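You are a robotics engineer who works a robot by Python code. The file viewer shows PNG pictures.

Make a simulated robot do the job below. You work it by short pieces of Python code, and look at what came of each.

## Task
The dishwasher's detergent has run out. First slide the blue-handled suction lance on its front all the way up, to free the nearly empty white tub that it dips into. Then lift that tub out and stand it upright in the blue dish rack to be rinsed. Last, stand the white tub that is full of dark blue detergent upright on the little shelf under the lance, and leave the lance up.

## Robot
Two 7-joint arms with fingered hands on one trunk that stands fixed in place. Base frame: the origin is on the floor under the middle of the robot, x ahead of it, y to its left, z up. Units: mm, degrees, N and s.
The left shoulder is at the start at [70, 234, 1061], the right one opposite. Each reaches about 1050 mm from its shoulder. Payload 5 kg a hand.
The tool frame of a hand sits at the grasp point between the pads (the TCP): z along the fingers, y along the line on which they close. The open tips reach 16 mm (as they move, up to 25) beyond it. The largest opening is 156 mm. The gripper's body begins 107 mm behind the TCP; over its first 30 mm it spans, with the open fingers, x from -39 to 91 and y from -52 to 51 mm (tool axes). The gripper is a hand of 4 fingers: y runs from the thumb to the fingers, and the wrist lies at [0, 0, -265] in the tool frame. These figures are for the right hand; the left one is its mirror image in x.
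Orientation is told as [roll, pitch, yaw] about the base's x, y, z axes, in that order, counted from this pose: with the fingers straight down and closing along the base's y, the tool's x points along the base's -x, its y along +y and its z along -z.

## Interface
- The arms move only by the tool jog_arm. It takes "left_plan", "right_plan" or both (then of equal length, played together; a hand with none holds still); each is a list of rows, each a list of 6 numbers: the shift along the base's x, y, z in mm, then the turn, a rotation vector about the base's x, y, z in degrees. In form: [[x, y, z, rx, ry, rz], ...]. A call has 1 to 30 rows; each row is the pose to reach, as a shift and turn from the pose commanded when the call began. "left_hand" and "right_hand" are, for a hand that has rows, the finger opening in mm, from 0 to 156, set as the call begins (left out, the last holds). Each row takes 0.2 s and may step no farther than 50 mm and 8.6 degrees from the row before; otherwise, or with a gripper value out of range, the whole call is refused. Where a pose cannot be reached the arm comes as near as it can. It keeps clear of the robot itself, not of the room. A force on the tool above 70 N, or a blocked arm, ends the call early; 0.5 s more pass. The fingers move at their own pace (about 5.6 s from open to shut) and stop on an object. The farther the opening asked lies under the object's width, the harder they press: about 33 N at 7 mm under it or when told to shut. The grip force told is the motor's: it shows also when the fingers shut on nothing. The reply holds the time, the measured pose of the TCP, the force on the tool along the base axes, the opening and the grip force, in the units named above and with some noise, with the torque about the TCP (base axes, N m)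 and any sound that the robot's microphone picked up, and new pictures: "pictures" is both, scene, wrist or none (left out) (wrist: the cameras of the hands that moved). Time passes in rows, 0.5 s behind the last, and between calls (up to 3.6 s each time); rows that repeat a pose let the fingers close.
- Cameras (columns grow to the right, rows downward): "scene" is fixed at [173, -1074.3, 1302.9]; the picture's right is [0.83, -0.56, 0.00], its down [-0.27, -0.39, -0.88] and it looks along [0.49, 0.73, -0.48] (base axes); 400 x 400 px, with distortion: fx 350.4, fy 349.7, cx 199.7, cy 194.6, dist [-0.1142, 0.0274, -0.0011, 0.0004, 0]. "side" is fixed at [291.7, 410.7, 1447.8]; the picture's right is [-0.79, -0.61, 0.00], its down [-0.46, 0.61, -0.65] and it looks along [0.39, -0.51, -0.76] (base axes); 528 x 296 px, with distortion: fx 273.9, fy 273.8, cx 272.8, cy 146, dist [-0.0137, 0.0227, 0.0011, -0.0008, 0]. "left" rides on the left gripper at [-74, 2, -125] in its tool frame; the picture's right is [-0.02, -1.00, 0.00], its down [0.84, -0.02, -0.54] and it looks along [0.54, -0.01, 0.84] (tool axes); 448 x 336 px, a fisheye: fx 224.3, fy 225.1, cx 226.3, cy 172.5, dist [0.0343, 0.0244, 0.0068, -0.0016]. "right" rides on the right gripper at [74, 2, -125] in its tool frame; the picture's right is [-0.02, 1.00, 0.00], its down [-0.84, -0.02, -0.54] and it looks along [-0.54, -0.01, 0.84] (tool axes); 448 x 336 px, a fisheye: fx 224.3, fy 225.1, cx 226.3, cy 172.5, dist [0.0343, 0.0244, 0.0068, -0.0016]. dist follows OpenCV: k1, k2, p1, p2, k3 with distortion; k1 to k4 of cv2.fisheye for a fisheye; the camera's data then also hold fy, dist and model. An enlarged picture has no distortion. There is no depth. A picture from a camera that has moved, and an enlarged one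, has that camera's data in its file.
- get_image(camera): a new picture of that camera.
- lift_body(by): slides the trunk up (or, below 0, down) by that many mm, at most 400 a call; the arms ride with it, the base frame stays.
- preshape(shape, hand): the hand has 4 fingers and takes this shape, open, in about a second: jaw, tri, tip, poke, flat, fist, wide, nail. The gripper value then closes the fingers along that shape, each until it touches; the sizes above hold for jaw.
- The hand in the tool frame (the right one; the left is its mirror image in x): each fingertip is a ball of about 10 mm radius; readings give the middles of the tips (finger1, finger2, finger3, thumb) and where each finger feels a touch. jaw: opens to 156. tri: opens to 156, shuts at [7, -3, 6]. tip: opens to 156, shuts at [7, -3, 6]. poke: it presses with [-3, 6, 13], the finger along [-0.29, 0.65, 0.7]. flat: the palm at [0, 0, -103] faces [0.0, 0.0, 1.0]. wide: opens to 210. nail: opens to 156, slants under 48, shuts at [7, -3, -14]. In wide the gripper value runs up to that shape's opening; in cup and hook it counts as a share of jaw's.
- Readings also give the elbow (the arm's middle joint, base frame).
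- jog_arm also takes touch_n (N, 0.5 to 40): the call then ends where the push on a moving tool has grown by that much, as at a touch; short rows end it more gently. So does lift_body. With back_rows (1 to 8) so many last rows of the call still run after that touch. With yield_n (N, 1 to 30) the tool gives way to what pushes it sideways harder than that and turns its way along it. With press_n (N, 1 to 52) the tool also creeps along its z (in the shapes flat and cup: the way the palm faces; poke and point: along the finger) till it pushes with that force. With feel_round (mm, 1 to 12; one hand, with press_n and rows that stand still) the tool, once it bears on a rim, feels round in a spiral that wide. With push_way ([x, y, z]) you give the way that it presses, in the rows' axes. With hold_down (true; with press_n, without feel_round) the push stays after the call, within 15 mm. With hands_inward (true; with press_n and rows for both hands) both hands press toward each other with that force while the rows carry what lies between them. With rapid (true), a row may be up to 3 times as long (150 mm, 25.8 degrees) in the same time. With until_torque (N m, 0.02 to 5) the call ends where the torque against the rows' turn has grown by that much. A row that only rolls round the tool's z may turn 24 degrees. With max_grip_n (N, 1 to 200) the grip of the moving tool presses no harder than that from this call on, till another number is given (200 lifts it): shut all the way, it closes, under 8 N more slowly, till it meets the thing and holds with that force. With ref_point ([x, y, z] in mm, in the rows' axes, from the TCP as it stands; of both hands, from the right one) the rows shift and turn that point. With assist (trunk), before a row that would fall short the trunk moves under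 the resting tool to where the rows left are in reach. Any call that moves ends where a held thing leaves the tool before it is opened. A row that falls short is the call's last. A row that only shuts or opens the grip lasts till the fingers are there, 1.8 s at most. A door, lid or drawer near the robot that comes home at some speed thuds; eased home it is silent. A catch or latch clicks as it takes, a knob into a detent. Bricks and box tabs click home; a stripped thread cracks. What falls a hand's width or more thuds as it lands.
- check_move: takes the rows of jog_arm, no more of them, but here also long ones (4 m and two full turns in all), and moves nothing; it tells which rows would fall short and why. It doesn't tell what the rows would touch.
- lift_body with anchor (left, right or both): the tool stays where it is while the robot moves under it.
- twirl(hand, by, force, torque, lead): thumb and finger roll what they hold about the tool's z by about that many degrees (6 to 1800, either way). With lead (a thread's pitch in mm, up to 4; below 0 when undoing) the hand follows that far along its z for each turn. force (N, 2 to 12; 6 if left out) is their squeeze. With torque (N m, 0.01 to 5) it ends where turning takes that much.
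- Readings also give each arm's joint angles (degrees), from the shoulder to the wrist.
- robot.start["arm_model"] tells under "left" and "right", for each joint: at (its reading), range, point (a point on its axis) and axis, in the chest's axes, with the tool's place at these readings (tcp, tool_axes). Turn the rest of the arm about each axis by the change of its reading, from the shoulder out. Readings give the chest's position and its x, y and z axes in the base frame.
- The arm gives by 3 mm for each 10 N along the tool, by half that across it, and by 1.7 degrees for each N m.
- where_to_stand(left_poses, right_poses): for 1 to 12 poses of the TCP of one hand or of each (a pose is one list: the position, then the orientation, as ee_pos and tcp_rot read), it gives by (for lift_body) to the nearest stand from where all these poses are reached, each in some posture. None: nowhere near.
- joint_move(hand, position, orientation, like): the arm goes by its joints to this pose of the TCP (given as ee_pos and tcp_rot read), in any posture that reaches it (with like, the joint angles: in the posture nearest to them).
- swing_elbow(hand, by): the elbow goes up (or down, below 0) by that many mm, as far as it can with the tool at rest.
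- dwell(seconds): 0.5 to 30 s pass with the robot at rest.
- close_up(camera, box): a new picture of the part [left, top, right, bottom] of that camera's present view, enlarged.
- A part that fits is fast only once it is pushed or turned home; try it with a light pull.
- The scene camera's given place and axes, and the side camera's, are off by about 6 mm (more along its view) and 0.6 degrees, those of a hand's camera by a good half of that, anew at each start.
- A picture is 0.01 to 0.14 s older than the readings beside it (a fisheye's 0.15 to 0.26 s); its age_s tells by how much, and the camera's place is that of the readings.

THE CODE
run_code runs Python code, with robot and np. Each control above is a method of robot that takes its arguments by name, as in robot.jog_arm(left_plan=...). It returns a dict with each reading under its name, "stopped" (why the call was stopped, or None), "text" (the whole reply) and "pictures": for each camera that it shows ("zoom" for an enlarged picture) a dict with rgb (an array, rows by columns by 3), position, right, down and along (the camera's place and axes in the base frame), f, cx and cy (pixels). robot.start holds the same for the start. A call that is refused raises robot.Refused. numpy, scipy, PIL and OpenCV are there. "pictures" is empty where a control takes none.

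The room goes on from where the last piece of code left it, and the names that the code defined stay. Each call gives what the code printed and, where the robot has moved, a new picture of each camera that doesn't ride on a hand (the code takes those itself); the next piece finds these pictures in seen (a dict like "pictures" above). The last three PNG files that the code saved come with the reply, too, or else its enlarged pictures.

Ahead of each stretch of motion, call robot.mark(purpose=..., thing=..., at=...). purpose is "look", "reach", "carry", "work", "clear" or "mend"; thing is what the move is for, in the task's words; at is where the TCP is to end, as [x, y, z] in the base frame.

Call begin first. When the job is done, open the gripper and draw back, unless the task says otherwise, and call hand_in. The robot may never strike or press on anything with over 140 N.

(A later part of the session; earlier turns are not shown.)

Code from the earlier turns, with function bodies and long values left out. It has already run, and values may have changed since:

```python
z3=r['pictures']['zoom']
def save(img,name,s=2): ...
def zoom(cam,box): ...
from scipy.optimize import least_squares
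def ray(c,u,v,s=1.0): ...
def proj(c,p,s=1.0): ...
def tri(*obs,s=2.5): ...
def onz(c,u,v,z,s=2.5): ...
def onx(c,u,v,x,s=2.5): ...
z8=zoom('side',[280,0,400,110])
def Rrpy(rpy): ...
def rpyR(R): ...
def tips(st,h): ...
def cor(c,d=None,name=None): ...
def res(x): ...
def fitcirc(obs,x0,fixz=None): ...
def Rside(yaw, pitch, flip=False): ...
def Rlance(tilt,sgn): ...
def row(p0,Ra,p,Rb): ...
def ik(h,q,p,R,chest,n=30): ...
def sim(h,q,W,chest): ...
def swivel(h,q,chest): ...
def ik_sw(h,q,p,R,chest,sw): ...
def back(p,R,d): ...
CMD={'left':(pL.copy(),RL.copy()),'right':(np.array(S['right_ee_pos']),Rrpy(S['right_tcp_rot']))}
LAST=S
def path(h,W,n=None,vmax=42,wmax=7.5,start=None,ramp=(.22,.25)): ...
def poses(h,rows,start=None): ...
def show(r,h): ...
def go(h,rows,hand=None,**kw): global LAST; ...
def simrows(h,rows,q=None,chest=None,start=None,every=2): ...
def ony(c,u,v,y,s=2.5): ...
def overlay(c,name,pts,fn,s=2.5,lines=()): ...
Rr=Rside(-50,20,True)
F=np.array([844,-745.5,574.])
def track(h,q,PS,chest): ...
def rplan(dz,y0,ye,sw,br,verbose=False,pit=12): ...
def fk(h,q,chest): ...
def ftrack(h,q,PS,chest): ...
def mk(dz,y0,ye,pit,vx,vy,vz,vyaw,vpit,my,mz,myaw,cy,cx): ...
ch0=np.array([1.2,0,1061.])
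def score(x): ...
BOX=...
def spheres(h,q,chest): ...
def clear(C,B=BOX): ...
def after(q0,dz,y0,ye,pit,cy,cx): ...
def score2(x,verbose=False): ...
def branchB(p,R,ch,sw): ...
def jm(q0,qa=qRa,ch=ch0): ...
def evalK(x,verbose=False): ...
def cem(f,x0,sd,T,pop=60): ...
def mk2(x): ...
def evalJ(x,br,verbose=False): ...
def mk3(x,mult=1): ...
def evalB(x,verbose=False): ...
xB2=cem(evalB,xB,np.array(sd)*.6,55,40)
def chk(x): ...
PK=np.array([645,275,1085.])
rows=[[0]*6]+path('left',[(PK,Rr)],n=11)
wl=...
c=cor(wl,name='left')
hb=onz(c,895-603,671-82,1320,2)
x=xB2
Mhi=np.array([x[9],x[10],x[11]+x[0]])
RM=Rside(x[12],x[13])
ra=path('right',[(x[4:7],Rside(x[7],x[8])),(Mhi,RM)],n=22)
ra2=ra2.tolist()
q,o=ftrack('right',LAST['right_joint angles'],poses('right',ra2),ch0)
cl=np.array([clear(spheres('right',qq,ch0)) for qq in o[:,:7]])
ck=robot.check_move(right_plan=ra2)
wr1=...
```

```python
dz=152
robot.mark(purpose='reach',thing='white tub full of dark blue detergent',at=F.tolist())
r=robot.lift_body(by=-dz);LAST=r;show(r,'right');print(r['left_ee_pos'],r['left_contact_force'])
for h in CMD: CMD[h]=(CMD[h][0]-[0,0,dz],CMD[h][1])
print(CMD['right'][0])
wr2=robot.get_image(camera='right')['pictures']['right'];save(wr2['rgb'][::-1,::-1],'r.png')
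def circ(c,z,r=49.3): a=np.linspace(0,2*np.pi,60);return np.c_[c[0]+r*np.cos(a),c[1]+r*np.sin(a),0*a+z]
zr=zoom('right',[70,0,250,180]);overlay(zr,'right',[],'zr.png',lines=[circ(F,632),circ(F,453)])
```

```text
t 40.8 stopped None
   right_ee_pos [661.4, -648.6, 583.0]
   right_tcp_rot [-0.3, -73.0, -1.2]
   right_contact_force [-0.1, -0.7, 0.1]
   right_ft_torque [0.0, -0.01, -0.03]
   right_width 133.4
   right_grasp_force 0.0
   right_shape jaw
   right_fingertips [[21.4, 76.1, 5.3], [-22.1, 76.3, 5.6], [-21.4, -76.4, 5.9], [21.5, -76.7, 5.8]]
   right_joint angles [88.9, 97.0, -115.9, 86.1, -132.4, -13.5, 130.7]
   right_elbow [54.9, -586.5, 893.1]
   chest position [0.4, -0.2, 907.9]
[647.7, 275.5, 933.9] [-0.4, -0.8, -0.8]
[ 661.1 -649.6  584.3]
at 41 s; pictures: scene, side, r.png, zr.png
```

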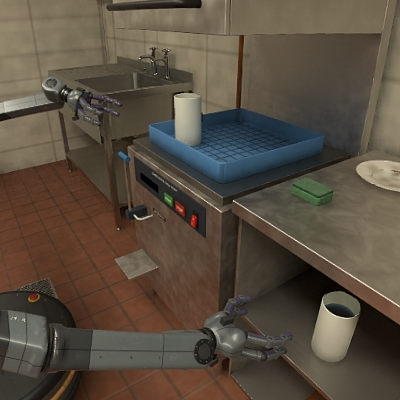

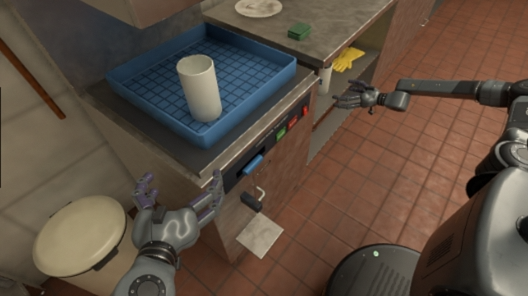

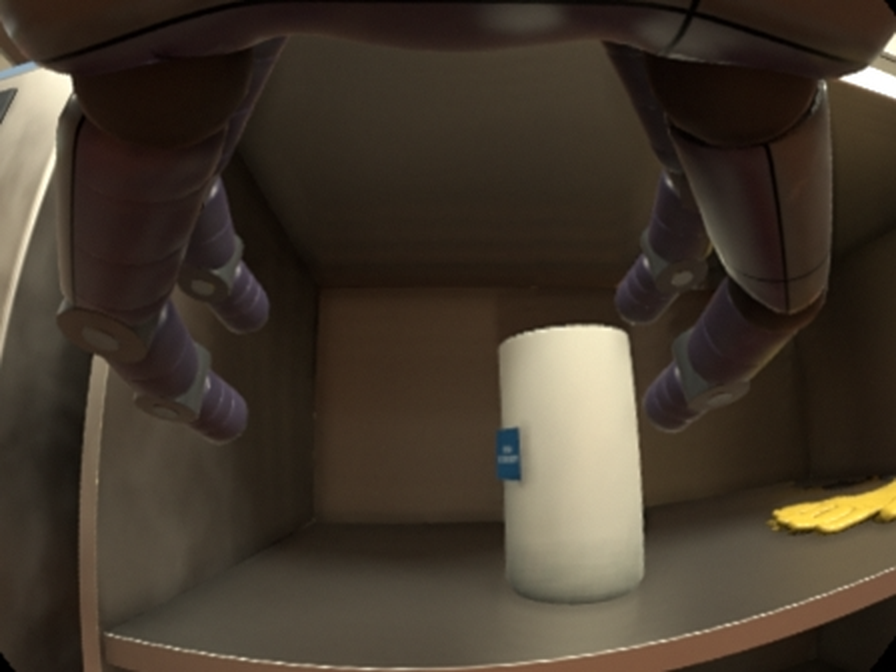

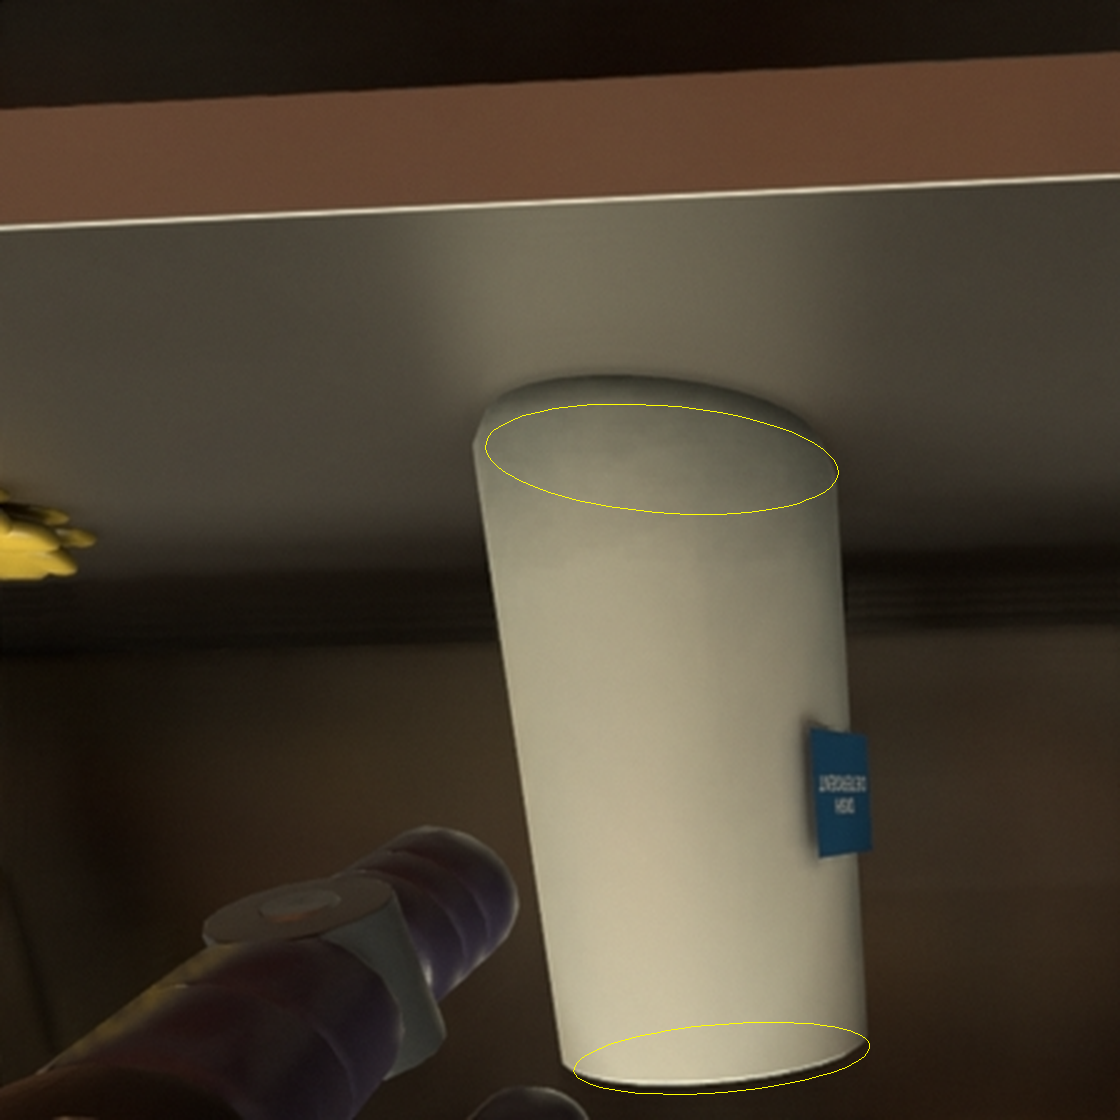

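```python
zr['name']='right';wr1['name']='right'
sil=[(zr,474,450,2.5),(zr,561,1058,2.5),(zr,838,490,2.5),(zr,866,1030,2.5),(z3,212,650,2.5),(z3,303,240,2.5),(z3,553,770,2.5),(z3,676,360,2.5),(z8,579,612,2.5),(z8,609,445,2.5),(wr1,895-510,671-560,2),(wr1,895-648,671-550,2)]
rim=[(zr,u,v,2.5) for u,v in((600,1081),(690,1087),(780,1076),(840,1058))]+[(z3,u,v,2.5) for u,v in[(305,235),(430,155),(560,195),(680,320),(550,422),(420,385),(340,320),(640,400)]]+[(z8,590,455,2.5),(z8,560,463,2.5)]
bas=[(zr,u,v,2.5) for u,v in((540,381),(620,375),(700,382),(770,402))]+[(z3,u,v,2.5) for u,v in[(250,752),(330,818),(430,845),(500,830)]]+[(z8,530,642,2.5),(z8,560,636,2.5)]
def f(x):
    r=[]
    for c,u,v,s in sil:
        o,d=ray(cor(c),u,v,s);n=np.array([-d[1],d[0]])/np.hypot(d[0],d[1]);r.append(abs(n@(x[:2]-o[:2]))-x[2])
    a=np.linspace(0,2*np.pi,2000)
    for L,z,rr in((rim,x[3],x[2]),(bas,x[4],x[2]-3)):
        C=np.c_[x[0]+rr*np.cos(a),x[1]+rr*np.sin(a),0*a+z]
        for c,u,v,s in L:
            o,d=ray(cor(c),u,v,s);r.append(np.linalg.norm(np.cross(C-o,d),axis=1).min())
    return np.array(r)
s=least_squares(f,[844,-746,49.5,629,448],diff_step=1e-4);print(s.x,s.fun)
```

```text
[ 842.  -747.1   49.2  629.7  448. ] [ 0.9  1.1  1.5  0.8  0.6  1.3  0.4 -0.9  1.3 -0.2 -2.7  4.8  0.8  0.4  0.7  1.1  1.2  1.2  1.1  0.2  0.9  0.7  0.6  1.5  1.1  0.1  1.6  1.6  1.8
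  1.6  1.4  2.4  2.2  0.8  3.   0.2]
at 41 s; pictures: none, as the robot has not moved
```

```python
F=np.array([841,-747.5,568.]);E=np.array([618,80,433.6]);y0=-15;pit=12
Rf=Rside(y0,pit);d0=Rside(y0,0)[:,2];chn=np.array(LAST['chest position'])
rb=path('right',[(F-d0*135+[0,0,8],Rf),(F-d0*60,Rf),(F,Rf)],n=11)
def carry(ye=22,start=None,n=30):
    Re=Rside(ye,pit);de=Rside(ye,0)[:,2]
    return path('right',[(F+[0,0,22],Rf),([660,-650,F[2]+22],Rside(-17,pit)),([575,-430,510],Rside(3,pit)),([545,-130,452],Re),(E-de*100+[0,0,15],Re),(E+[0,0,14],Re)],start=start,n=n),Re
rc,Re=carry(start=(F,Rf))
PS=poses('right',rb)+poses('right',rc,(F,Rf));q,o=ftrack('right',LAST['right_joint angles'],PS,chn)
for (p,R),oo in list(zip(PS,o))[:11]:
    T=p+np.array([[22,76.5,6],[-22,76.5,6],[22,-76.5,6],[-22,-76.5,6]])@R.T
    print(p,oo,np.hypot(T[:,0]-841.5,T[:,1]+747.5)-60,clear(spheres('right',oo[:7],chn),BOX[:8]).round())
print(o[11::3])
idx=list(range(11))+list(range(12,41,2))
ck=robot.check_move(right_plan=[row(*CMD['right'],*PS[i]) for i in idx]);print(ck['text'])
ok=min((np.hypot(*(p+np.array([[22,76.5,6],[-22,76.5,6],[22,-76.5,6],[-22,-76.5,6]])@R.T-[841.5,-747.5,0])[:,:2].T)-60).min() for p,R in PS[:11])>11
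if 'every row is in reach' in ck['text'] and ok:
    robot.mark(purpose='reach',thing='white tub full of dark blue detergent',at=F.tolist())
    r=go('right',rb,pictures='wrist');print(r['text'][-200:])
    wr3=r['pictures']['right'];save(wr3['rgb'][::-1,::-1],'r.png')
    za=zoom('scene',[270,265,390,385]);save(za['rgb'],'za.png',2.5)
```

```text
[ 664.3 -653.7  583.8] [  90.3   96.4 -118.    84.9 -128.5  -14.2  127.5    0. ] [183.8 174.6 121.8 109.3] 88.0
[ 674.2 -665.7  582.1] [  93.6   94.3 -123.4   81.9 -116.8  -15.9  117.7    0. ] [165.5 156.5 114.2 102.3] 95.0
[ 690.5 -683.5  579.6] [  94.    90.3 -127.8   77.6 -100.9  -19.6  106.4    0. ] [137.1 128.5 102.5  91.9] 92.0
[ 708.9 -700.6  576.8] [  92.    85.8 -129.6   73.2  -89.5  -22.9  100.     0. ] [108.1 100.   90.2  81. ] 87.0
[ 729.4 -714.9  574.1] [  89.8   81.1 -130.2   68.3  -82.8  -25.1   98.3    0. ] [80.7 73.2 76.4 68.6] 84.0
[ 752.7 -723.9  571.4] [  88.2   76.3 -130.6   62.6  -81.6  -25.5  101.3    0. ] [58.5 51.6 58.6 51.8] 82.0
[ 777.1 -730.4  569.6] [  87.    71.4 -131.1   56.3  -83.2  -25.2  106.8    0. ] [40.5 34.9 40.7 35.1] 80.0
[ 801.4 -736.9  568.5] [  85.6   66.2 -131.9   49.2  -85.6  -24.7  113.6    0. ] [26.3 22.4 26.5 22.7] 68.0
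[ 823.3 -742.8  568.1] [  84.1   61.1 -133.1   41.8  -88.5  -24.3  121.     0. ] [18.4 16.8 18.6 17.1] 55.0
[ 836.6 -746.3  568. ] [  82.9   57.6 -134.3   36.7  -90.5  -24.1  126.5    0. ] [16.5 16.6 16.7 16.8] 49.0
[ 841.  -747.5  568. ] [  82.5   56.4 -134.8   34.8  -91.2  -24.1  128.4    0. ] [16.4 17.  16.6 17.3] 48.0
[[  83.1   56.9 -134.8   35.7  -91.3  -23.9  128.     0. ]
 [  88.    69.4 -130.1   54.6  -82.2  -22.5  106.2    0. ]
 [  89.9   87.3 -128.9   81.7  -66.5  -27.4   76.7    0. ]
 [  87.4   96.4 -131.5   98.9  -71.   -34.1   70.2    0. ]
 [  83.5   93.2 -136.3  106.   -77.3  -41.9   69.5    0. ]
 [  79.    81.8 -140.2  109.9  -74.8  -51.4   63.3    0. ]
 [  72.8   65.8 -139.3  110.5  -68.   -59.6   55.5    0. ]
 [  65.8   49.  -134.7  108.9  -58.5  -66.5   46.     0. ]
 [  61.5   33.9 -128.2  102.5  -47.7  -69.6   38.9    0. ]
 [  62.1   27.9 -125.    95.1  -43.3  -65.5   39.1    0. ]]
every row is in reach
right fingertips at the last pose, as now bent (base frame): [[591.0, 152.0, 424.0], [599.0, 156.0, 467.0], [656.0, 15.0, 467.0], [648.0, 10.0, 424.0]]
t 43.4 stopped None
   right_ee_pos [839.9, -746.7, 568.5]
   right_tcp_rot [0.1, -78.0, -15.1]
   right_contact_force [-1.3, -0.1, 0.8]
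   right_ft_torque [-0.01, 0.01, -0.02]
   right_width 133.4
   right_grasp_force 0.0
   right_shape jaw
   right_fingertips [[21.4, 76.1, 5.3], [-22.1, 76.3, 5.6], [-21.4, -76.4, 5.9], [21.5, -76.7, 5.8]]
   right_joint angles [79.1, 58.1, -124.9, 35.1, -98.5, -22.3, 128.6]
   right_elbow [272.8, -515.2, 851.1]
   right joints allow a turn about the tool's z of [40.0, -320.0]
   chest position [-0.4, -0.1, 908.9]
ow a turn about the tool's z of: [40.0, -320.0]
trunk travel left (down, up): [-294.0, 646.0]
chest position: [-0.4, -0.1, 908.9]
chest axes: [[1.0, 0.0, -0.0001], [0.0, 1.0, 0.0], [0.0001, 0.0, 1.0]]
at 43 s; pictures: scene, side, r.png, za.png
```

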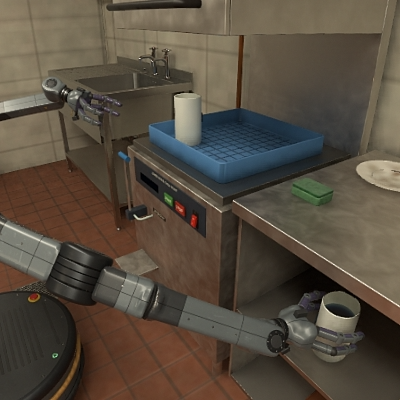

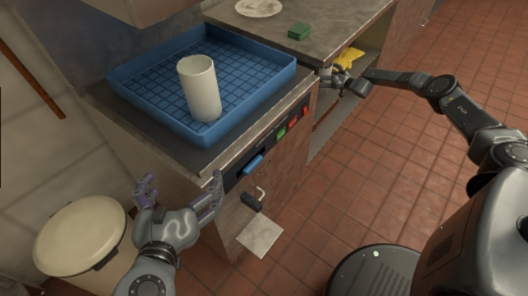

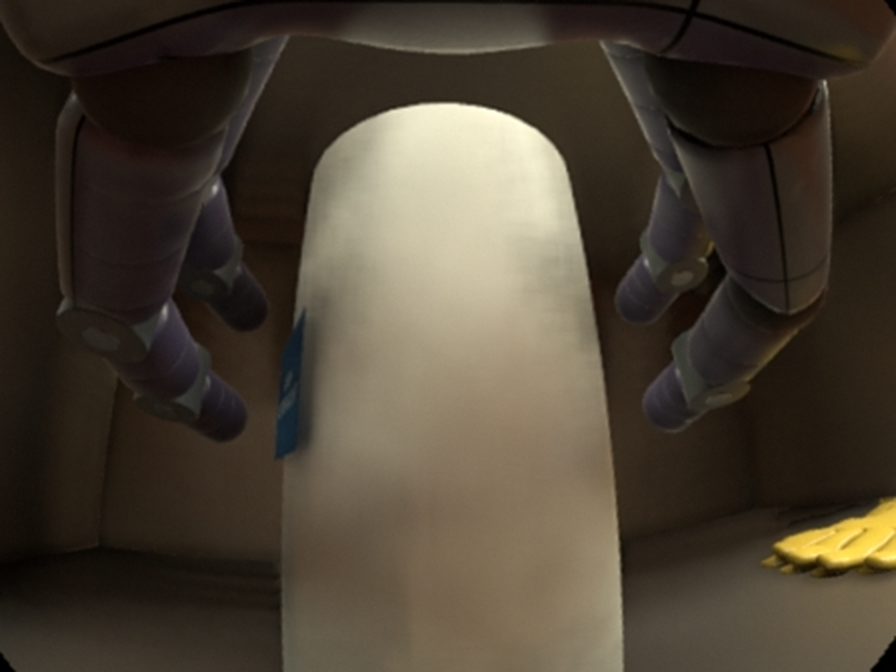

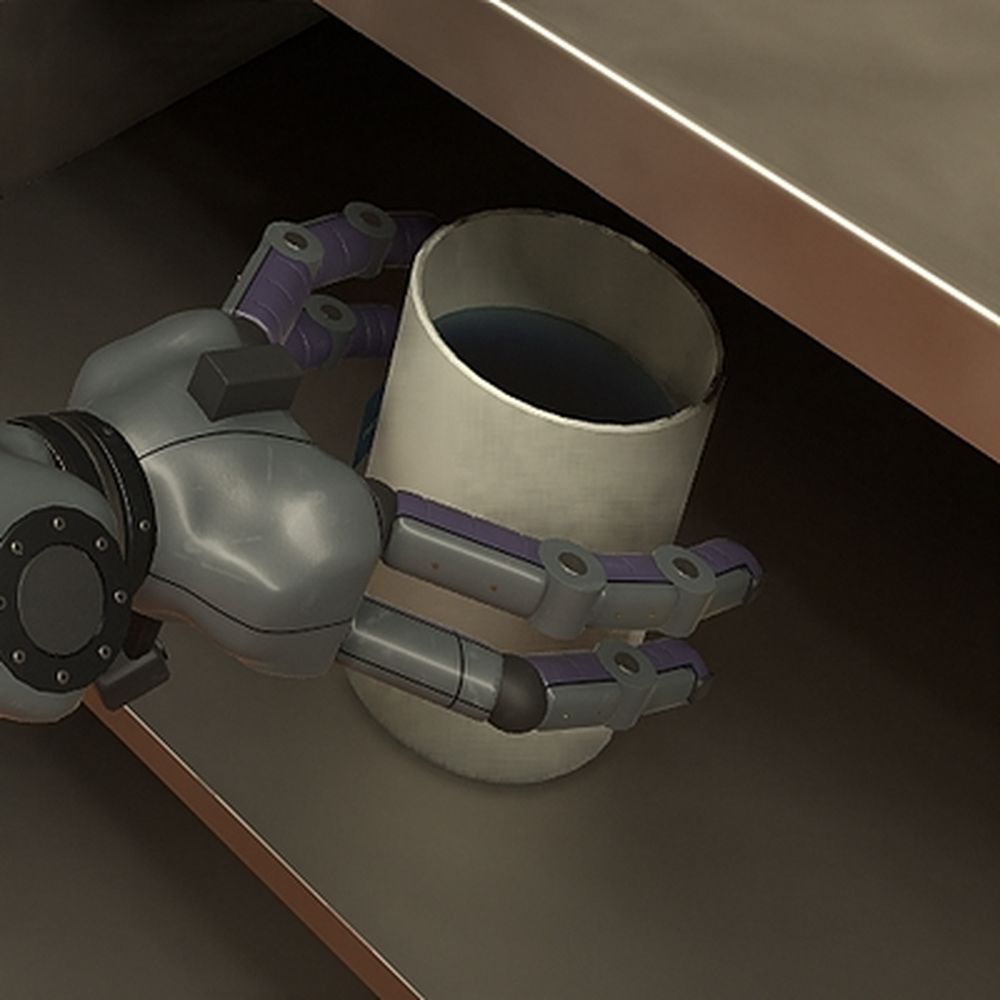

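```python
robot.mark(purpose='reach',thing='white tub full of dark blue detergent',at=F.tolist())
r=go('right',[[0]*6],hand=78,max_grip_n=34,pictures='wrist');print(r['text'][-200:])
wr3=r['pictures']['right'];save(wr3['rgb'][::-1,::-1],'r.png')
za=zoom('scene',[270,265,390,385]);save(za['rgb'],'za.png',2.5)
```

```text
t 45.3 stopped None
   right_ee_pos [840.6, -745.3, 567.6]
   right_tcp_rot [0.3, -77.9, -15.1]
   right_contact_force [1.9, 2.1, 0.7]
   right_mean force [0.62, 0.86, 0.03]
   right_ft_torque [0.06, 0.07, -0.06]
   right_width 87.2
   right_grasp_force 32.2
   right_shape jaw
   right_fingertips [[22.1, 53.0, 6.1], [-22.3, 52.1, 6.1], [-22.1, -54.6, 5.4], [21.8, -53.5, 6.3]]
   right_touch [[22.0, 47.2, 4.2], [-21.9, 45.6, 4.2], [-21.8, -49.2, 5.9], [21.7, -48.2, 6.7]]
   right_joint angles [79.1, 58.0, -124.8, 35.1, -98.3, -22.0, 128.4]
   right_elbow [271.7, -517.1, 850.7]
   right joints allow a turn about the tool's z of [40.0, -320.0]
   chest position [-0.2, -0.0, 908.9]
t the tool's z of: [40.0, -320.0]
trunk travel left (down, up): [-294.0, 646.0]
chest position: [-0.2, -0.0, 908.9]
chest axes: [[1.0, 0.0003, -0.0003], [-0.0003, 1.0, -0.0001], [0.0003, 0.0001, 1.0]]
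at 45 s; pictures: scene, side, r.png, za.png
```

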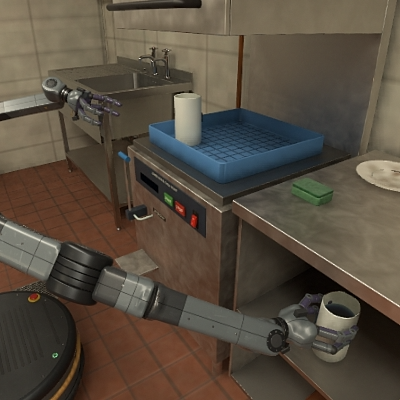

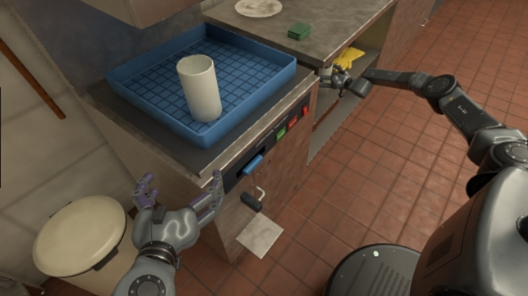

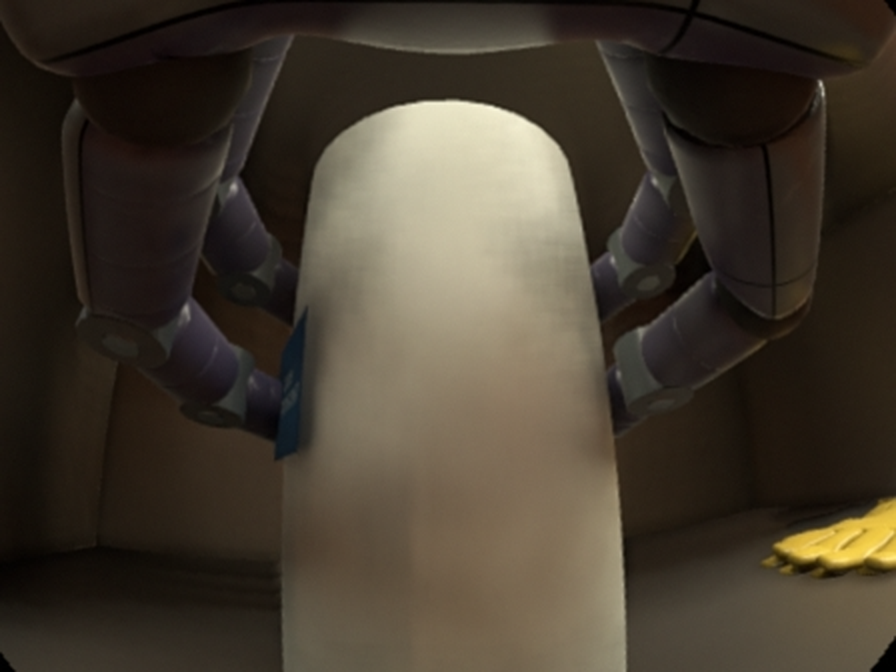

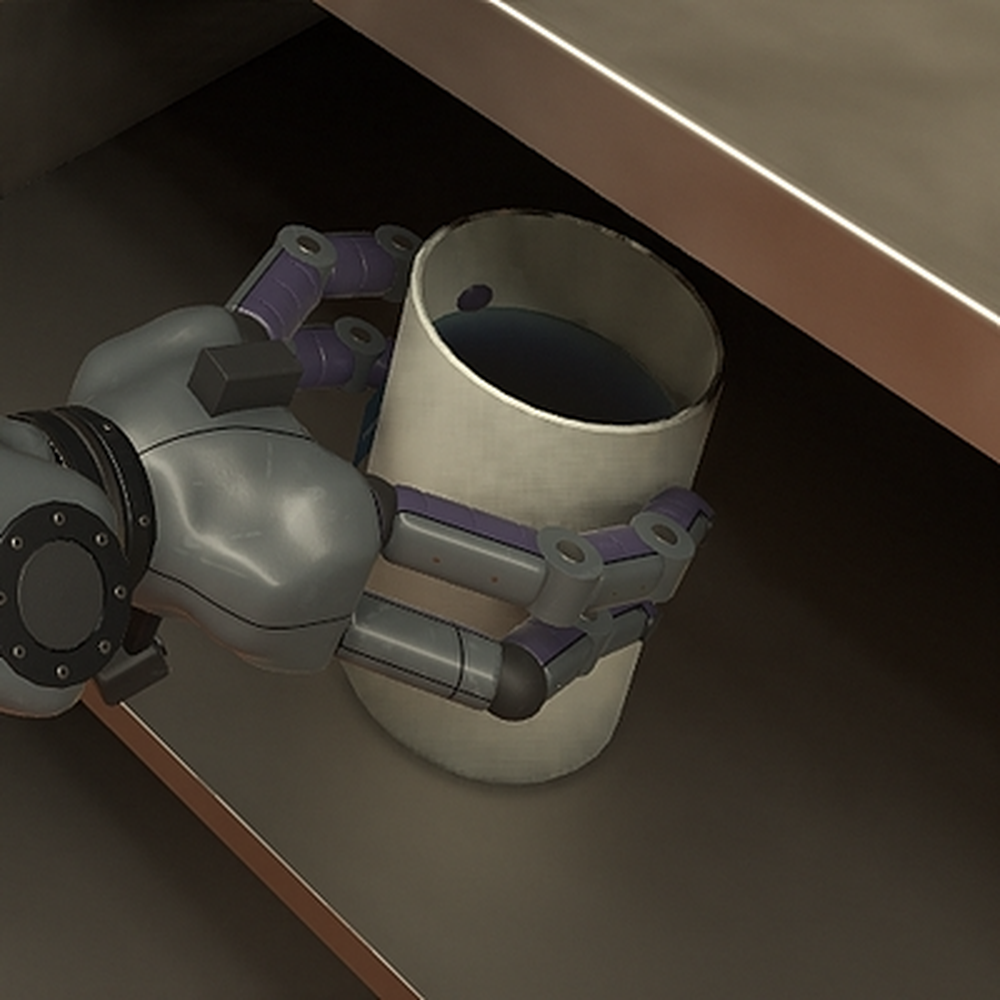

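```python
robot.mark(purpose='carry',thing='white tub full of dark blue detergent',at=E.tolist())
r=go('right',path('right',[(F+[0,0,14],Rf),(F+[-10,3,24],Rf)],n=4,ramp=(.3,.3)),pictures='wrist');print(r['text'][-100:])
wr4=r['pictures']['right'];save(wr4['rgb'][::-1,::-1],'r.png')
za=zoom('scene',[270,265,390,385]);save(za['rgb'],'za.png',2)
ye=22;Re=Rside(ye,pit);de=Rside(ye,0)[:,2]
rc=path('right',[([650,-660,F[2]+27],Rside(-17,pit)),([575,-430,530],Rside(3,pit)),([540,-130,452],Re),(E-de*100+[0,0,17],Re),(E+[0,0,16],Re)],n=30,ramp=(.25,.32))
PS=poses('right',rc);q,o=ftrack('right',LAST['right_joint angles'],PS,chn)
for (p,R),oo in zip(PS,o): print(p,oo,'base z %.0f'%(p[2]-121),clear(spheres('right',oo[:7],chn),BOX[:8]).round())
print(np.linalg.norm(np.diff(np.array(rc)[:,:3],axis=0),axis=1).max());print(robot.check_move(right_plan=rc)['text'])
```

```text
t 46.6 stopped None
   right_ee_pos [831.2, -743.5, 588.8]
   right_tcp_rot [0.3, -77.9, -15.1]
   right_contact_force [0.2, -0.7, -10.8]
   right_ft_torque [-0.01, 0.06, 0.02]
   right_width 87.2
   right_grasp_force 33.6
   right_shape jaw
   right_fingertips [[22.1, 53.0, 6.1], [-22.3, 52.1, 6.1], [-22.1, -54.6, 5.4], [21.8, -53.5, 6.3]]
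   right_touch [[21.6, 47.1, 4.8], [-21.8, 46.4, 4.6], [-22.1, -50.1, 5.7], [22.0, -48.1, 6.9]]
   right_joint angles [83.0, 63.3, -123.5, 42.8, -97.9, -19.8, 123.0]
   right_elbow [248.6, -534.9, 867.8]
   right joints allow a turn about the tool's z of [50.0, -320.0]
   chest position [1.8, -0.7, 909.3]
on: [1.8, -0.7, 909.3]
chest axes: [[1.0, 0.0, -0.0015], [0.0, 1.0, 0.0011], [0.0015, -0.0011, 1.0]]
[ 828.2 -743.2  592. ] [  83.2   64.2 -123.1   44.1  -97.3  -19.7  121.7    0. ] base z 471 75.0
[ 819.9 -739.2  592.1] [  83.    66.5 -121.7   47.3  -94.9  -19.5  117.2    0. ] base z 471 78.0
[ 806.1 -732.4  592.2] [  82.4   69.9 -119.9   52.3  -90.7  -19.6  110.4    0. ] base z 471 85.0
[ 787.  -722.4  592.2] [  81.6   74.1 -118.2   58.7  -85.1  -20.3  102.     0. ] base z 471 95.0
[ 762.9 -708.6  591.7] [  80.9   78.7 -117.4   66.   -79.   -21.7   93.3    0. ] base z 471 102.0
[ 734.4 -690.4  590.5] [  80.5   83.6 -117.5   74.   -73.8  -23.8   85.3    0. ] base z 470 101.0
[ 702.3 -666.5  588.1] [  80.    88.6 -118.1   82.2  -70.5  -26.3   79.     0. ] base z 467 91.0
[ 669.1 -636.   583.5] [  79.1   93.2 -118.9   90.   -69.5  -29.    74.6    0. ] base z 462 68.0
[ 640.2 -600.6  576.5] [  78.    96.6 -120.    96.5  -70.5  -31.7   72.3    0. ] base z 456 56.0
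[ 618.5 -561.1  566.9] [  76.8   98.1 -121.3  101.3  -72.8  -34.1   71.4    0. ] base z 446 53.0
[ 604.3 -518.7  555.1] [  75.6   97.9 -122.7  104.4  -75.4  -36.3   71.1    0. ] base z 434 42.0
[ 592.5 -475.7  543.2] [  74.5   96.6 -124.3  107.   -77.   -38.8   70.     0. ] base z 422 58.0
[ 582.3 -432.2  531.3] [  73.3   94.3 -125.9  109.   -77.6  -41.5   68.2    0. ] base z 410 73.0
[ 573.6 -388.4  519.5] [  72.    91.1 -127.4  110.6  -77.5  -44.3   65.9    0. ] base z 399 87.0
[ 566.2 -344.3  507.8] [  70.7   87.1 -128.7  111.6  -76.6  -47.3   63.2    0. ] base z 387 74.0
[ 559.9 -300.   496.2] [  69.2   82.3 -129.7  112.1  -75.2  -50.2   60.3    0. ] base z 375 76.0
[ 554.7 -255.5  484.8] [  67.6   76.9 -130.2  112.   -73.4  -53.    57.4    0. ] base z 364 77.0
[ 549.6 -210.8  474.3] [  65.7   71.2 -130.2  111.7  -71.2  -55.6   54.4    0. ] base z 353 78.0
[ 544.6 -165.8  465.1] [  63.8   65.3 -129.7  111.   -68.6  -58.1   51.2    0. ] base z 344 80.0
[ 539.9 -120.5  457.6] [  61.8   59.3 -128.8  110.2  -65.6  -60.4   47.7    0. ] base z 337 82.0
[535.5 -75.6 452.7] [  59.8   53.3 -127.6  109.2  -62.2  -62.9   44.1    0. ] base z 332 85.0
[532.1 -34.9 451.2] [  57.8   47.7 -126.   108.3  -58.5  -65.4   40.4    0. ] base z 330 88.0
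[536.4   0.8 450.9] [  56.5   42.5 -124.3  106.5  -54.9  -66.9   37.5    0. ] base z 330 84.0
[549.5  29.1 450.5] [  56.1   38.2 -122.6  103.9  -52.   -67.    36.     0. ] base z 330 71.0
[566.8  49.1 450.2] [  56.2   34.9 -121.1  101.   -49.7  -66.1   35.4    0. ] base z 329 54.0
[583.8  62.4 450. ] [  56.5   32.6 -120.1   98.4  -48.   -64.8   35.3    0. ] base z 329 37.0
[598.4  70.9 449.8] [  56.9   31.  -119.3   96.3  -46.9  -63.6   35.4    0. ] base z 329 22.0
[609.1  76.2 449.7] [  57.2   30.  -118.8   94.8  -46.2  -62.7   35.6    0. ] base z 329 11.0
[615.8  79.1 449.6] [  57.4   29.4 -118.5   93.8  -45.8  -62.    35.8    0. ] base z 329 5.0
[618.   80.  449.6] [  57.4   29.2 -118.4   93.4  -45.7  -61.8   35.8    0. ] base z 329 2.0
46.215192307292284
every row is in reach
right fingertips at the last pose, as now bent (base frame): [[599.0, 131.0, 426.0], [608.0, 133.0, 469.0], [649.0, 34.0, 469.0], [640.0, 32.0, 426.0]]
at 47 s; pictures: scene, side, r.png, za.png
```

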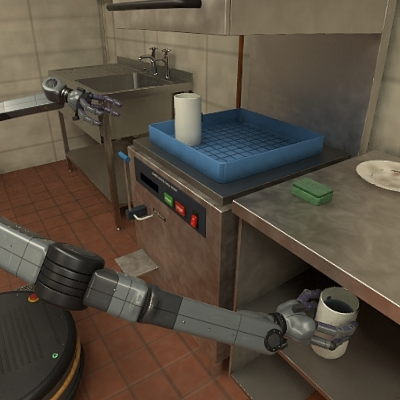

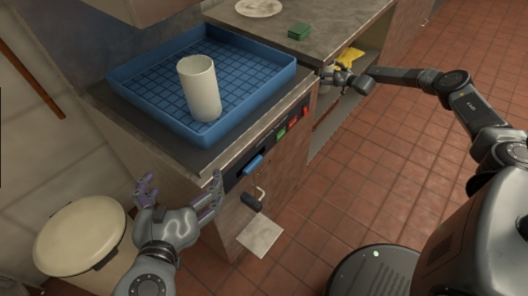

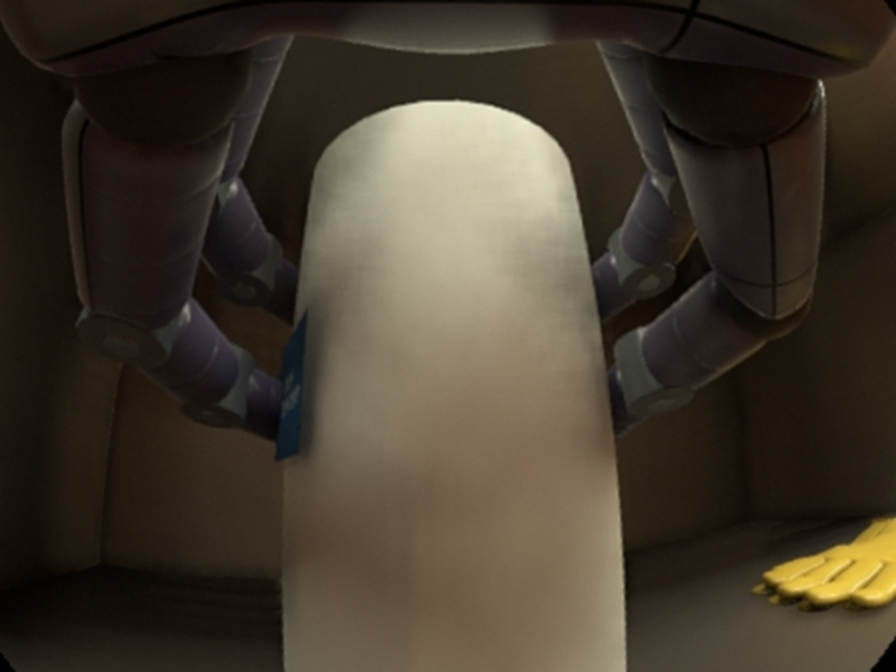

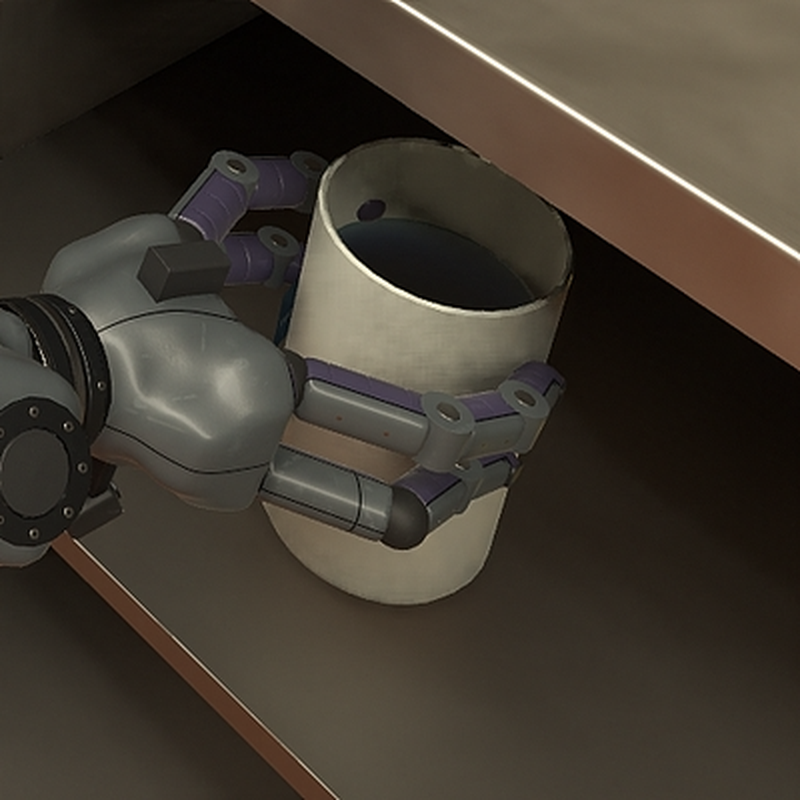

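```python
rc=path('right',[([650,-660,F[2]+28],Rside(-17,pit)),([575,-430,530],Rside(3,pit)),([535,-130,452],Re),(E-de*100+[0,0,19],Re),(E+[0,0,16],Re)],n=30,ramp=(.25,.32))
ck=robot.check_move(right_plan=rc)
if 'every row is in reach' in ck['text']:
    robot.mark(purpose='carry',thing='white tub full of dark blue detergent',at=E.tolist())
    r=go('right',rc,pictures='wrist');print(r['text'][-100:])
    wr5=r['pictures']['right'];save(wr5['rgb'][::-1,::-1],'r.png')
    za=zoom('scene',[85,185,185,285]);save(za['rgb'],'za.png',2.5)
    zb=zoom('side',[210,175,320,275]);save(zb['rgb'],'zb.png',2.5)
```

```text
t 53.8 stopped None
   right_ee_pos [618.4, 81.9, 447.8]
   right_tcp_rot [-0.4, -77.9, 22.6]
   right_contact_force [0.2, -0.1, -10.5]
   right_ft_torque [0.0, -0.02, 0.01]
   right_width 87.2
   right_grasp_force 33.3
   right_shape jaw
   right_fingertips [[22.1, 53.0, 6.1], [-22.3, 52.1, 6.1], [-22.1, -54.6, 5.4], [21.8, -53.5, 6.3]]
   right_touch [[22.1, 47.2, 4.9], [-22.1, 45.7, 5.9], [-21.6, -49.4, 5.9], [21.3, -47.5, 6.6]]
   right_joint angles [53.5, 30.3, -113.8, 92.8, -48.1, -59.5, 33.5]
   right_elbow [318.0, -384.9, 708.5]
   right joints allow a turn about the tool's z of [160.0, -220.0]
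   chest position [0.0, -0.4, 909.1]
tion: [0.0, -0.4, 909.1]
chest axes: [[1.0, 0.0, -0.001], [0.0, 1.0, -0.0003], [0.001, 0.0003, 1.0]]
at 54 s; pictures: scene, side, r.png, za.png, zb.png
```

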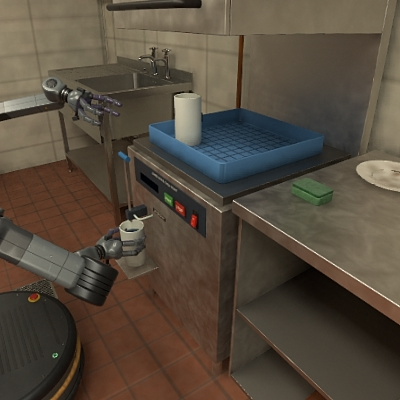

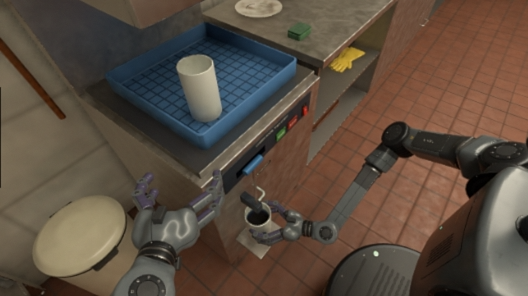

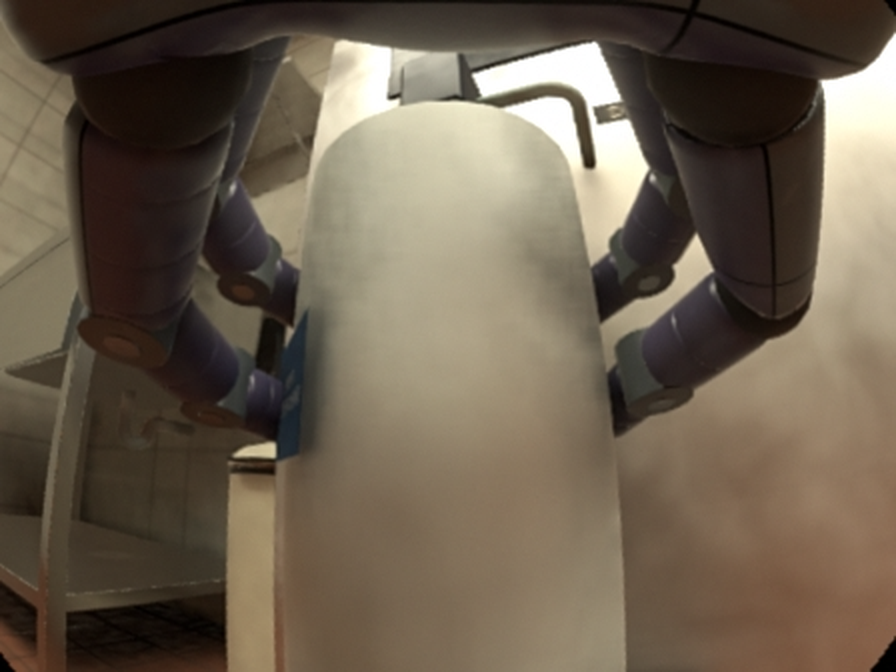

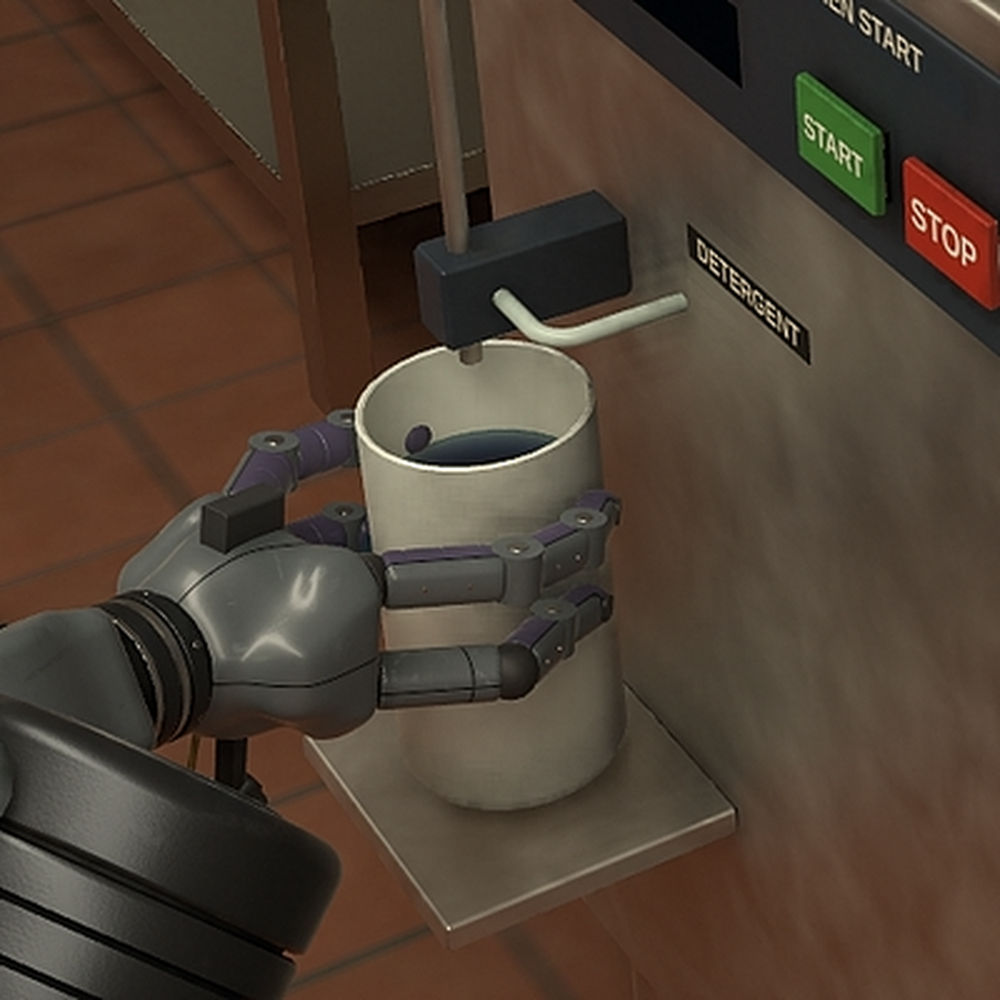

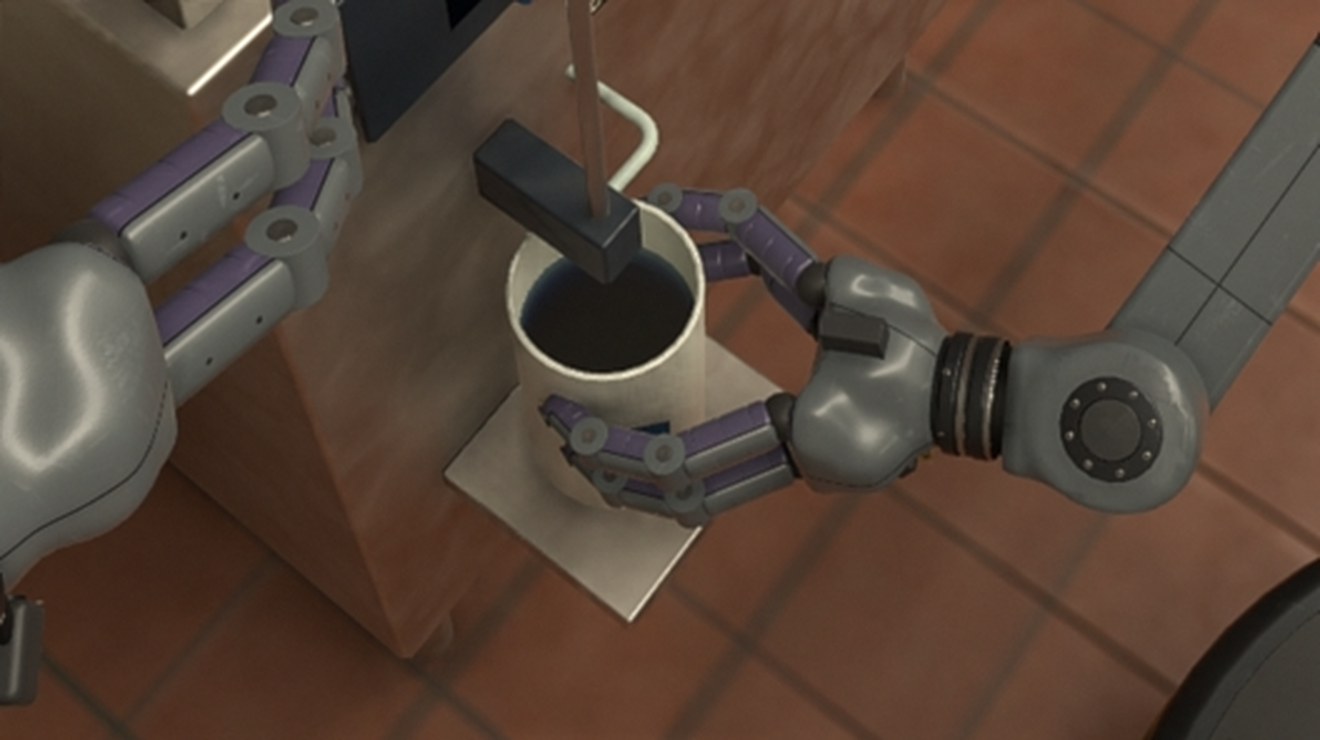

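```python
robot.mark(purpose='carry',thing='white tub full of dark blue detergent',at=E.tolist())
r=go('right',[[0,0,-z,0,0,0] for z in (3,7,10,12.5,14.5,16.5,18.5,20.5,22.5,24.5)],touch_n=10)
za=zoom('scene',[85,185,185,285]);save(za['rgb'],'za.png',2)
```

```text
t 55.9 stopped stopped in row 8 (right hand): the force on the tool changed by as much as was asked; the commanded pose now lies on the row's line, as far along as the tool got
   right_ee_pos [618.1, 81.8, 435.4]
   right_tcp_rot [-0.2, -77.8, 22.4]
   right_contact_force [1.7, 0.3, -5.8]
   right_ft_torque [0.0, 0.06, 0.03]
   right_width 87.2
   right_grasp_force 33.5
   right_shape jaw
   right_fingertips [[22.1, 53.0, 6.1], [-22.3, 52.1, 6.1], [-22.5, -57.3, 5.9], [21.8, -53.5, 6.3]]
   right_touch [[22.2, 47.0, 4.6], [-21.9, 45.8, 4.7], [-22.2, -50.4, 5.8], [22.2, -48.5, 6.6]]
   right_joint angles [52.3, 29.5, -113.6, 90.7, -49.3, -59.0, 34.8]
   right_elbow [317.9, -379.1, 702.0]
   right joints allow a turn about the tool's z of [150.0, -220.0]
   chest position [-0.3, -0.5, 909.0]
at 56 s; pictures: scene, side, za.png
```

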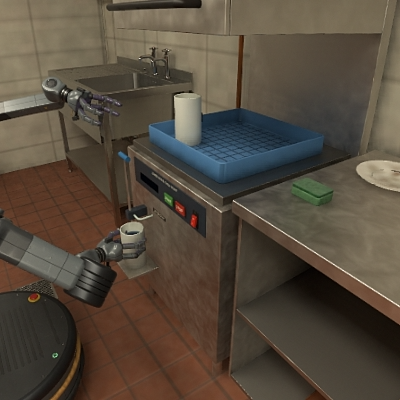

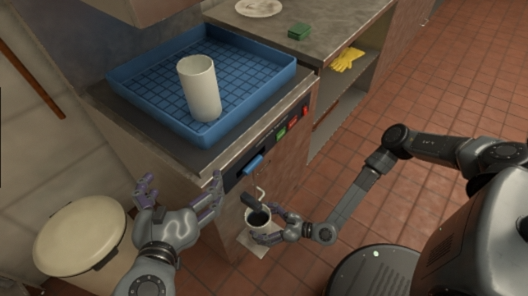

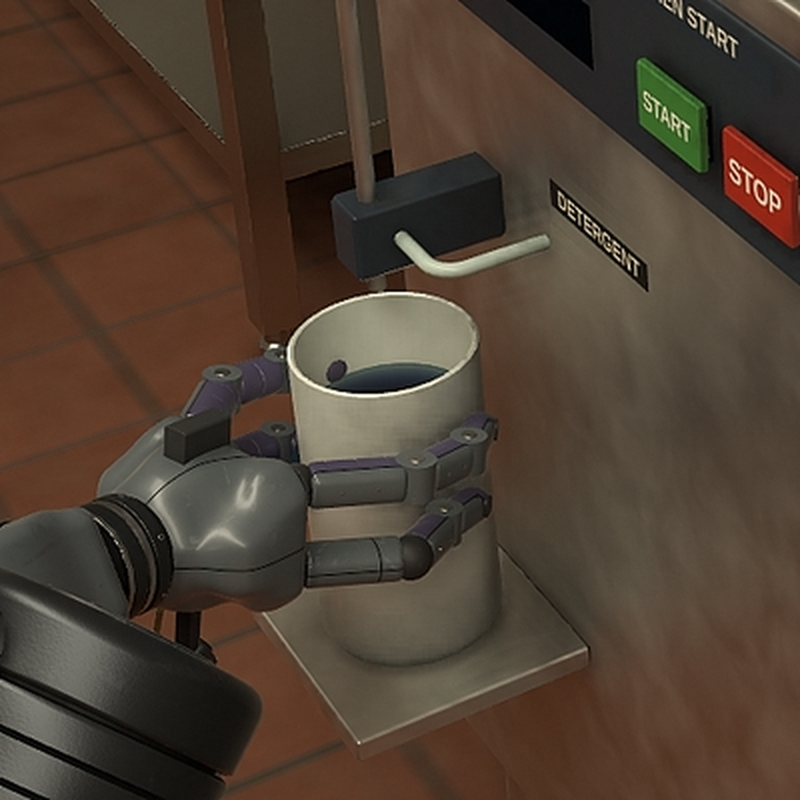

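```python
CMD['right']=(np.array([618,81,435.4]),Re)
PB=back(CMD['right'][0],Re,155)
rows=[[0]*6]+path('right',[(PB,Re)],n=8,ramp=(.35,.3))
simrows('right',rows,every=4)
ck=robot.check_move(right_plan=rows);print(ck['text'])
if 'every row is in reach' in ck['text']:
    robot.mark(purpose='clear',thing='white tub full of dark blue detergent',at=PB.tolist())
    r=go('right',rows,hand=130,pictures='wrist');print(r['text'][-100:])
    wr6=r['pictures']['right'];save(wr6['rgb'][::-1,::-1],'r.png')
    za=zoom('scene',[70,135,220,285]);overlay(za,'scene',[[619.8,45.5,815.3]],'za.png',lines=[circ([619,80],495.5)])
    zb=zoom('side',[170,40,320,270]);overlay(zb,'side',[],'zb.png',lines=[circ([619,80],495.5),circ([861,22],1018)])
```

```text
0 [618.   81.  435.4] [  52.2   29.3 -113.6   90.4  -49.3  -59.3   34.9] 0.000 el [ 315.2 -379.7  701.7] wr [378.  -16.  490.4]
4 [550.3  53.6 450.9] [  50.5   36.2 -116.2  101.8  -52.5  -65.3   32. ] 0.000 el [ 292.6 -417.8  706.5] wr [310.4 -43.3 505.9]
8 [477.4  24.2 467.6] [  48.2   42.8 -120.   111.9  -57.7  -71.2   29.8] 0.000 el [ 265.3 -451.9  712.2] wr [237.5 -72.8 522.6]
every row is in reach
right fingertips at the last pose, as now bent (base frame): [[459.0, 74.0, 444.0], [468.0, 77.0, 487.0], [508.0, -23.0, 487.0], [499.0, -25.0, 444.0]]
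t 60.3 stopped None
   right_ee_pos [478.6, 24.2, 466.4]
   right_tcp_rot [-0.6, -77.9, 22.8]
   right_contact_force [0.3, 0.6, -1.0]
   right_ft_torque [0.01, -0.02, 0.05]
   right_width 128.9
   right_grasp_force 0.0
   right_shape jaw
   right_fingertips [[21.3, 74.2, 7.3], [-21.5, 75.0, 6.2], [-21.7, -73.7, 5.2], [22.4, -75.3, 5.7]]
   right_joint angles [48.1, 43.0, -119.9, 111.9, -58.0, -70.9, 29.8]
   right_elbow [264.4, -451.0, 712.0]
   right joints allow a turn about the tool's z of [150.0, -210.0]
   chest position [-0.7, 0.8, 908.6]
on: [-0.7, 0.8, 908.6]
chest axes: [[1.0, 0.0, -0.0001], [0.0, 1.0, -0.0001], [0.0001, 0.0001, 1.0]]
at 60 s; pictures: scene, side, r.png, za.png, zb.png
```

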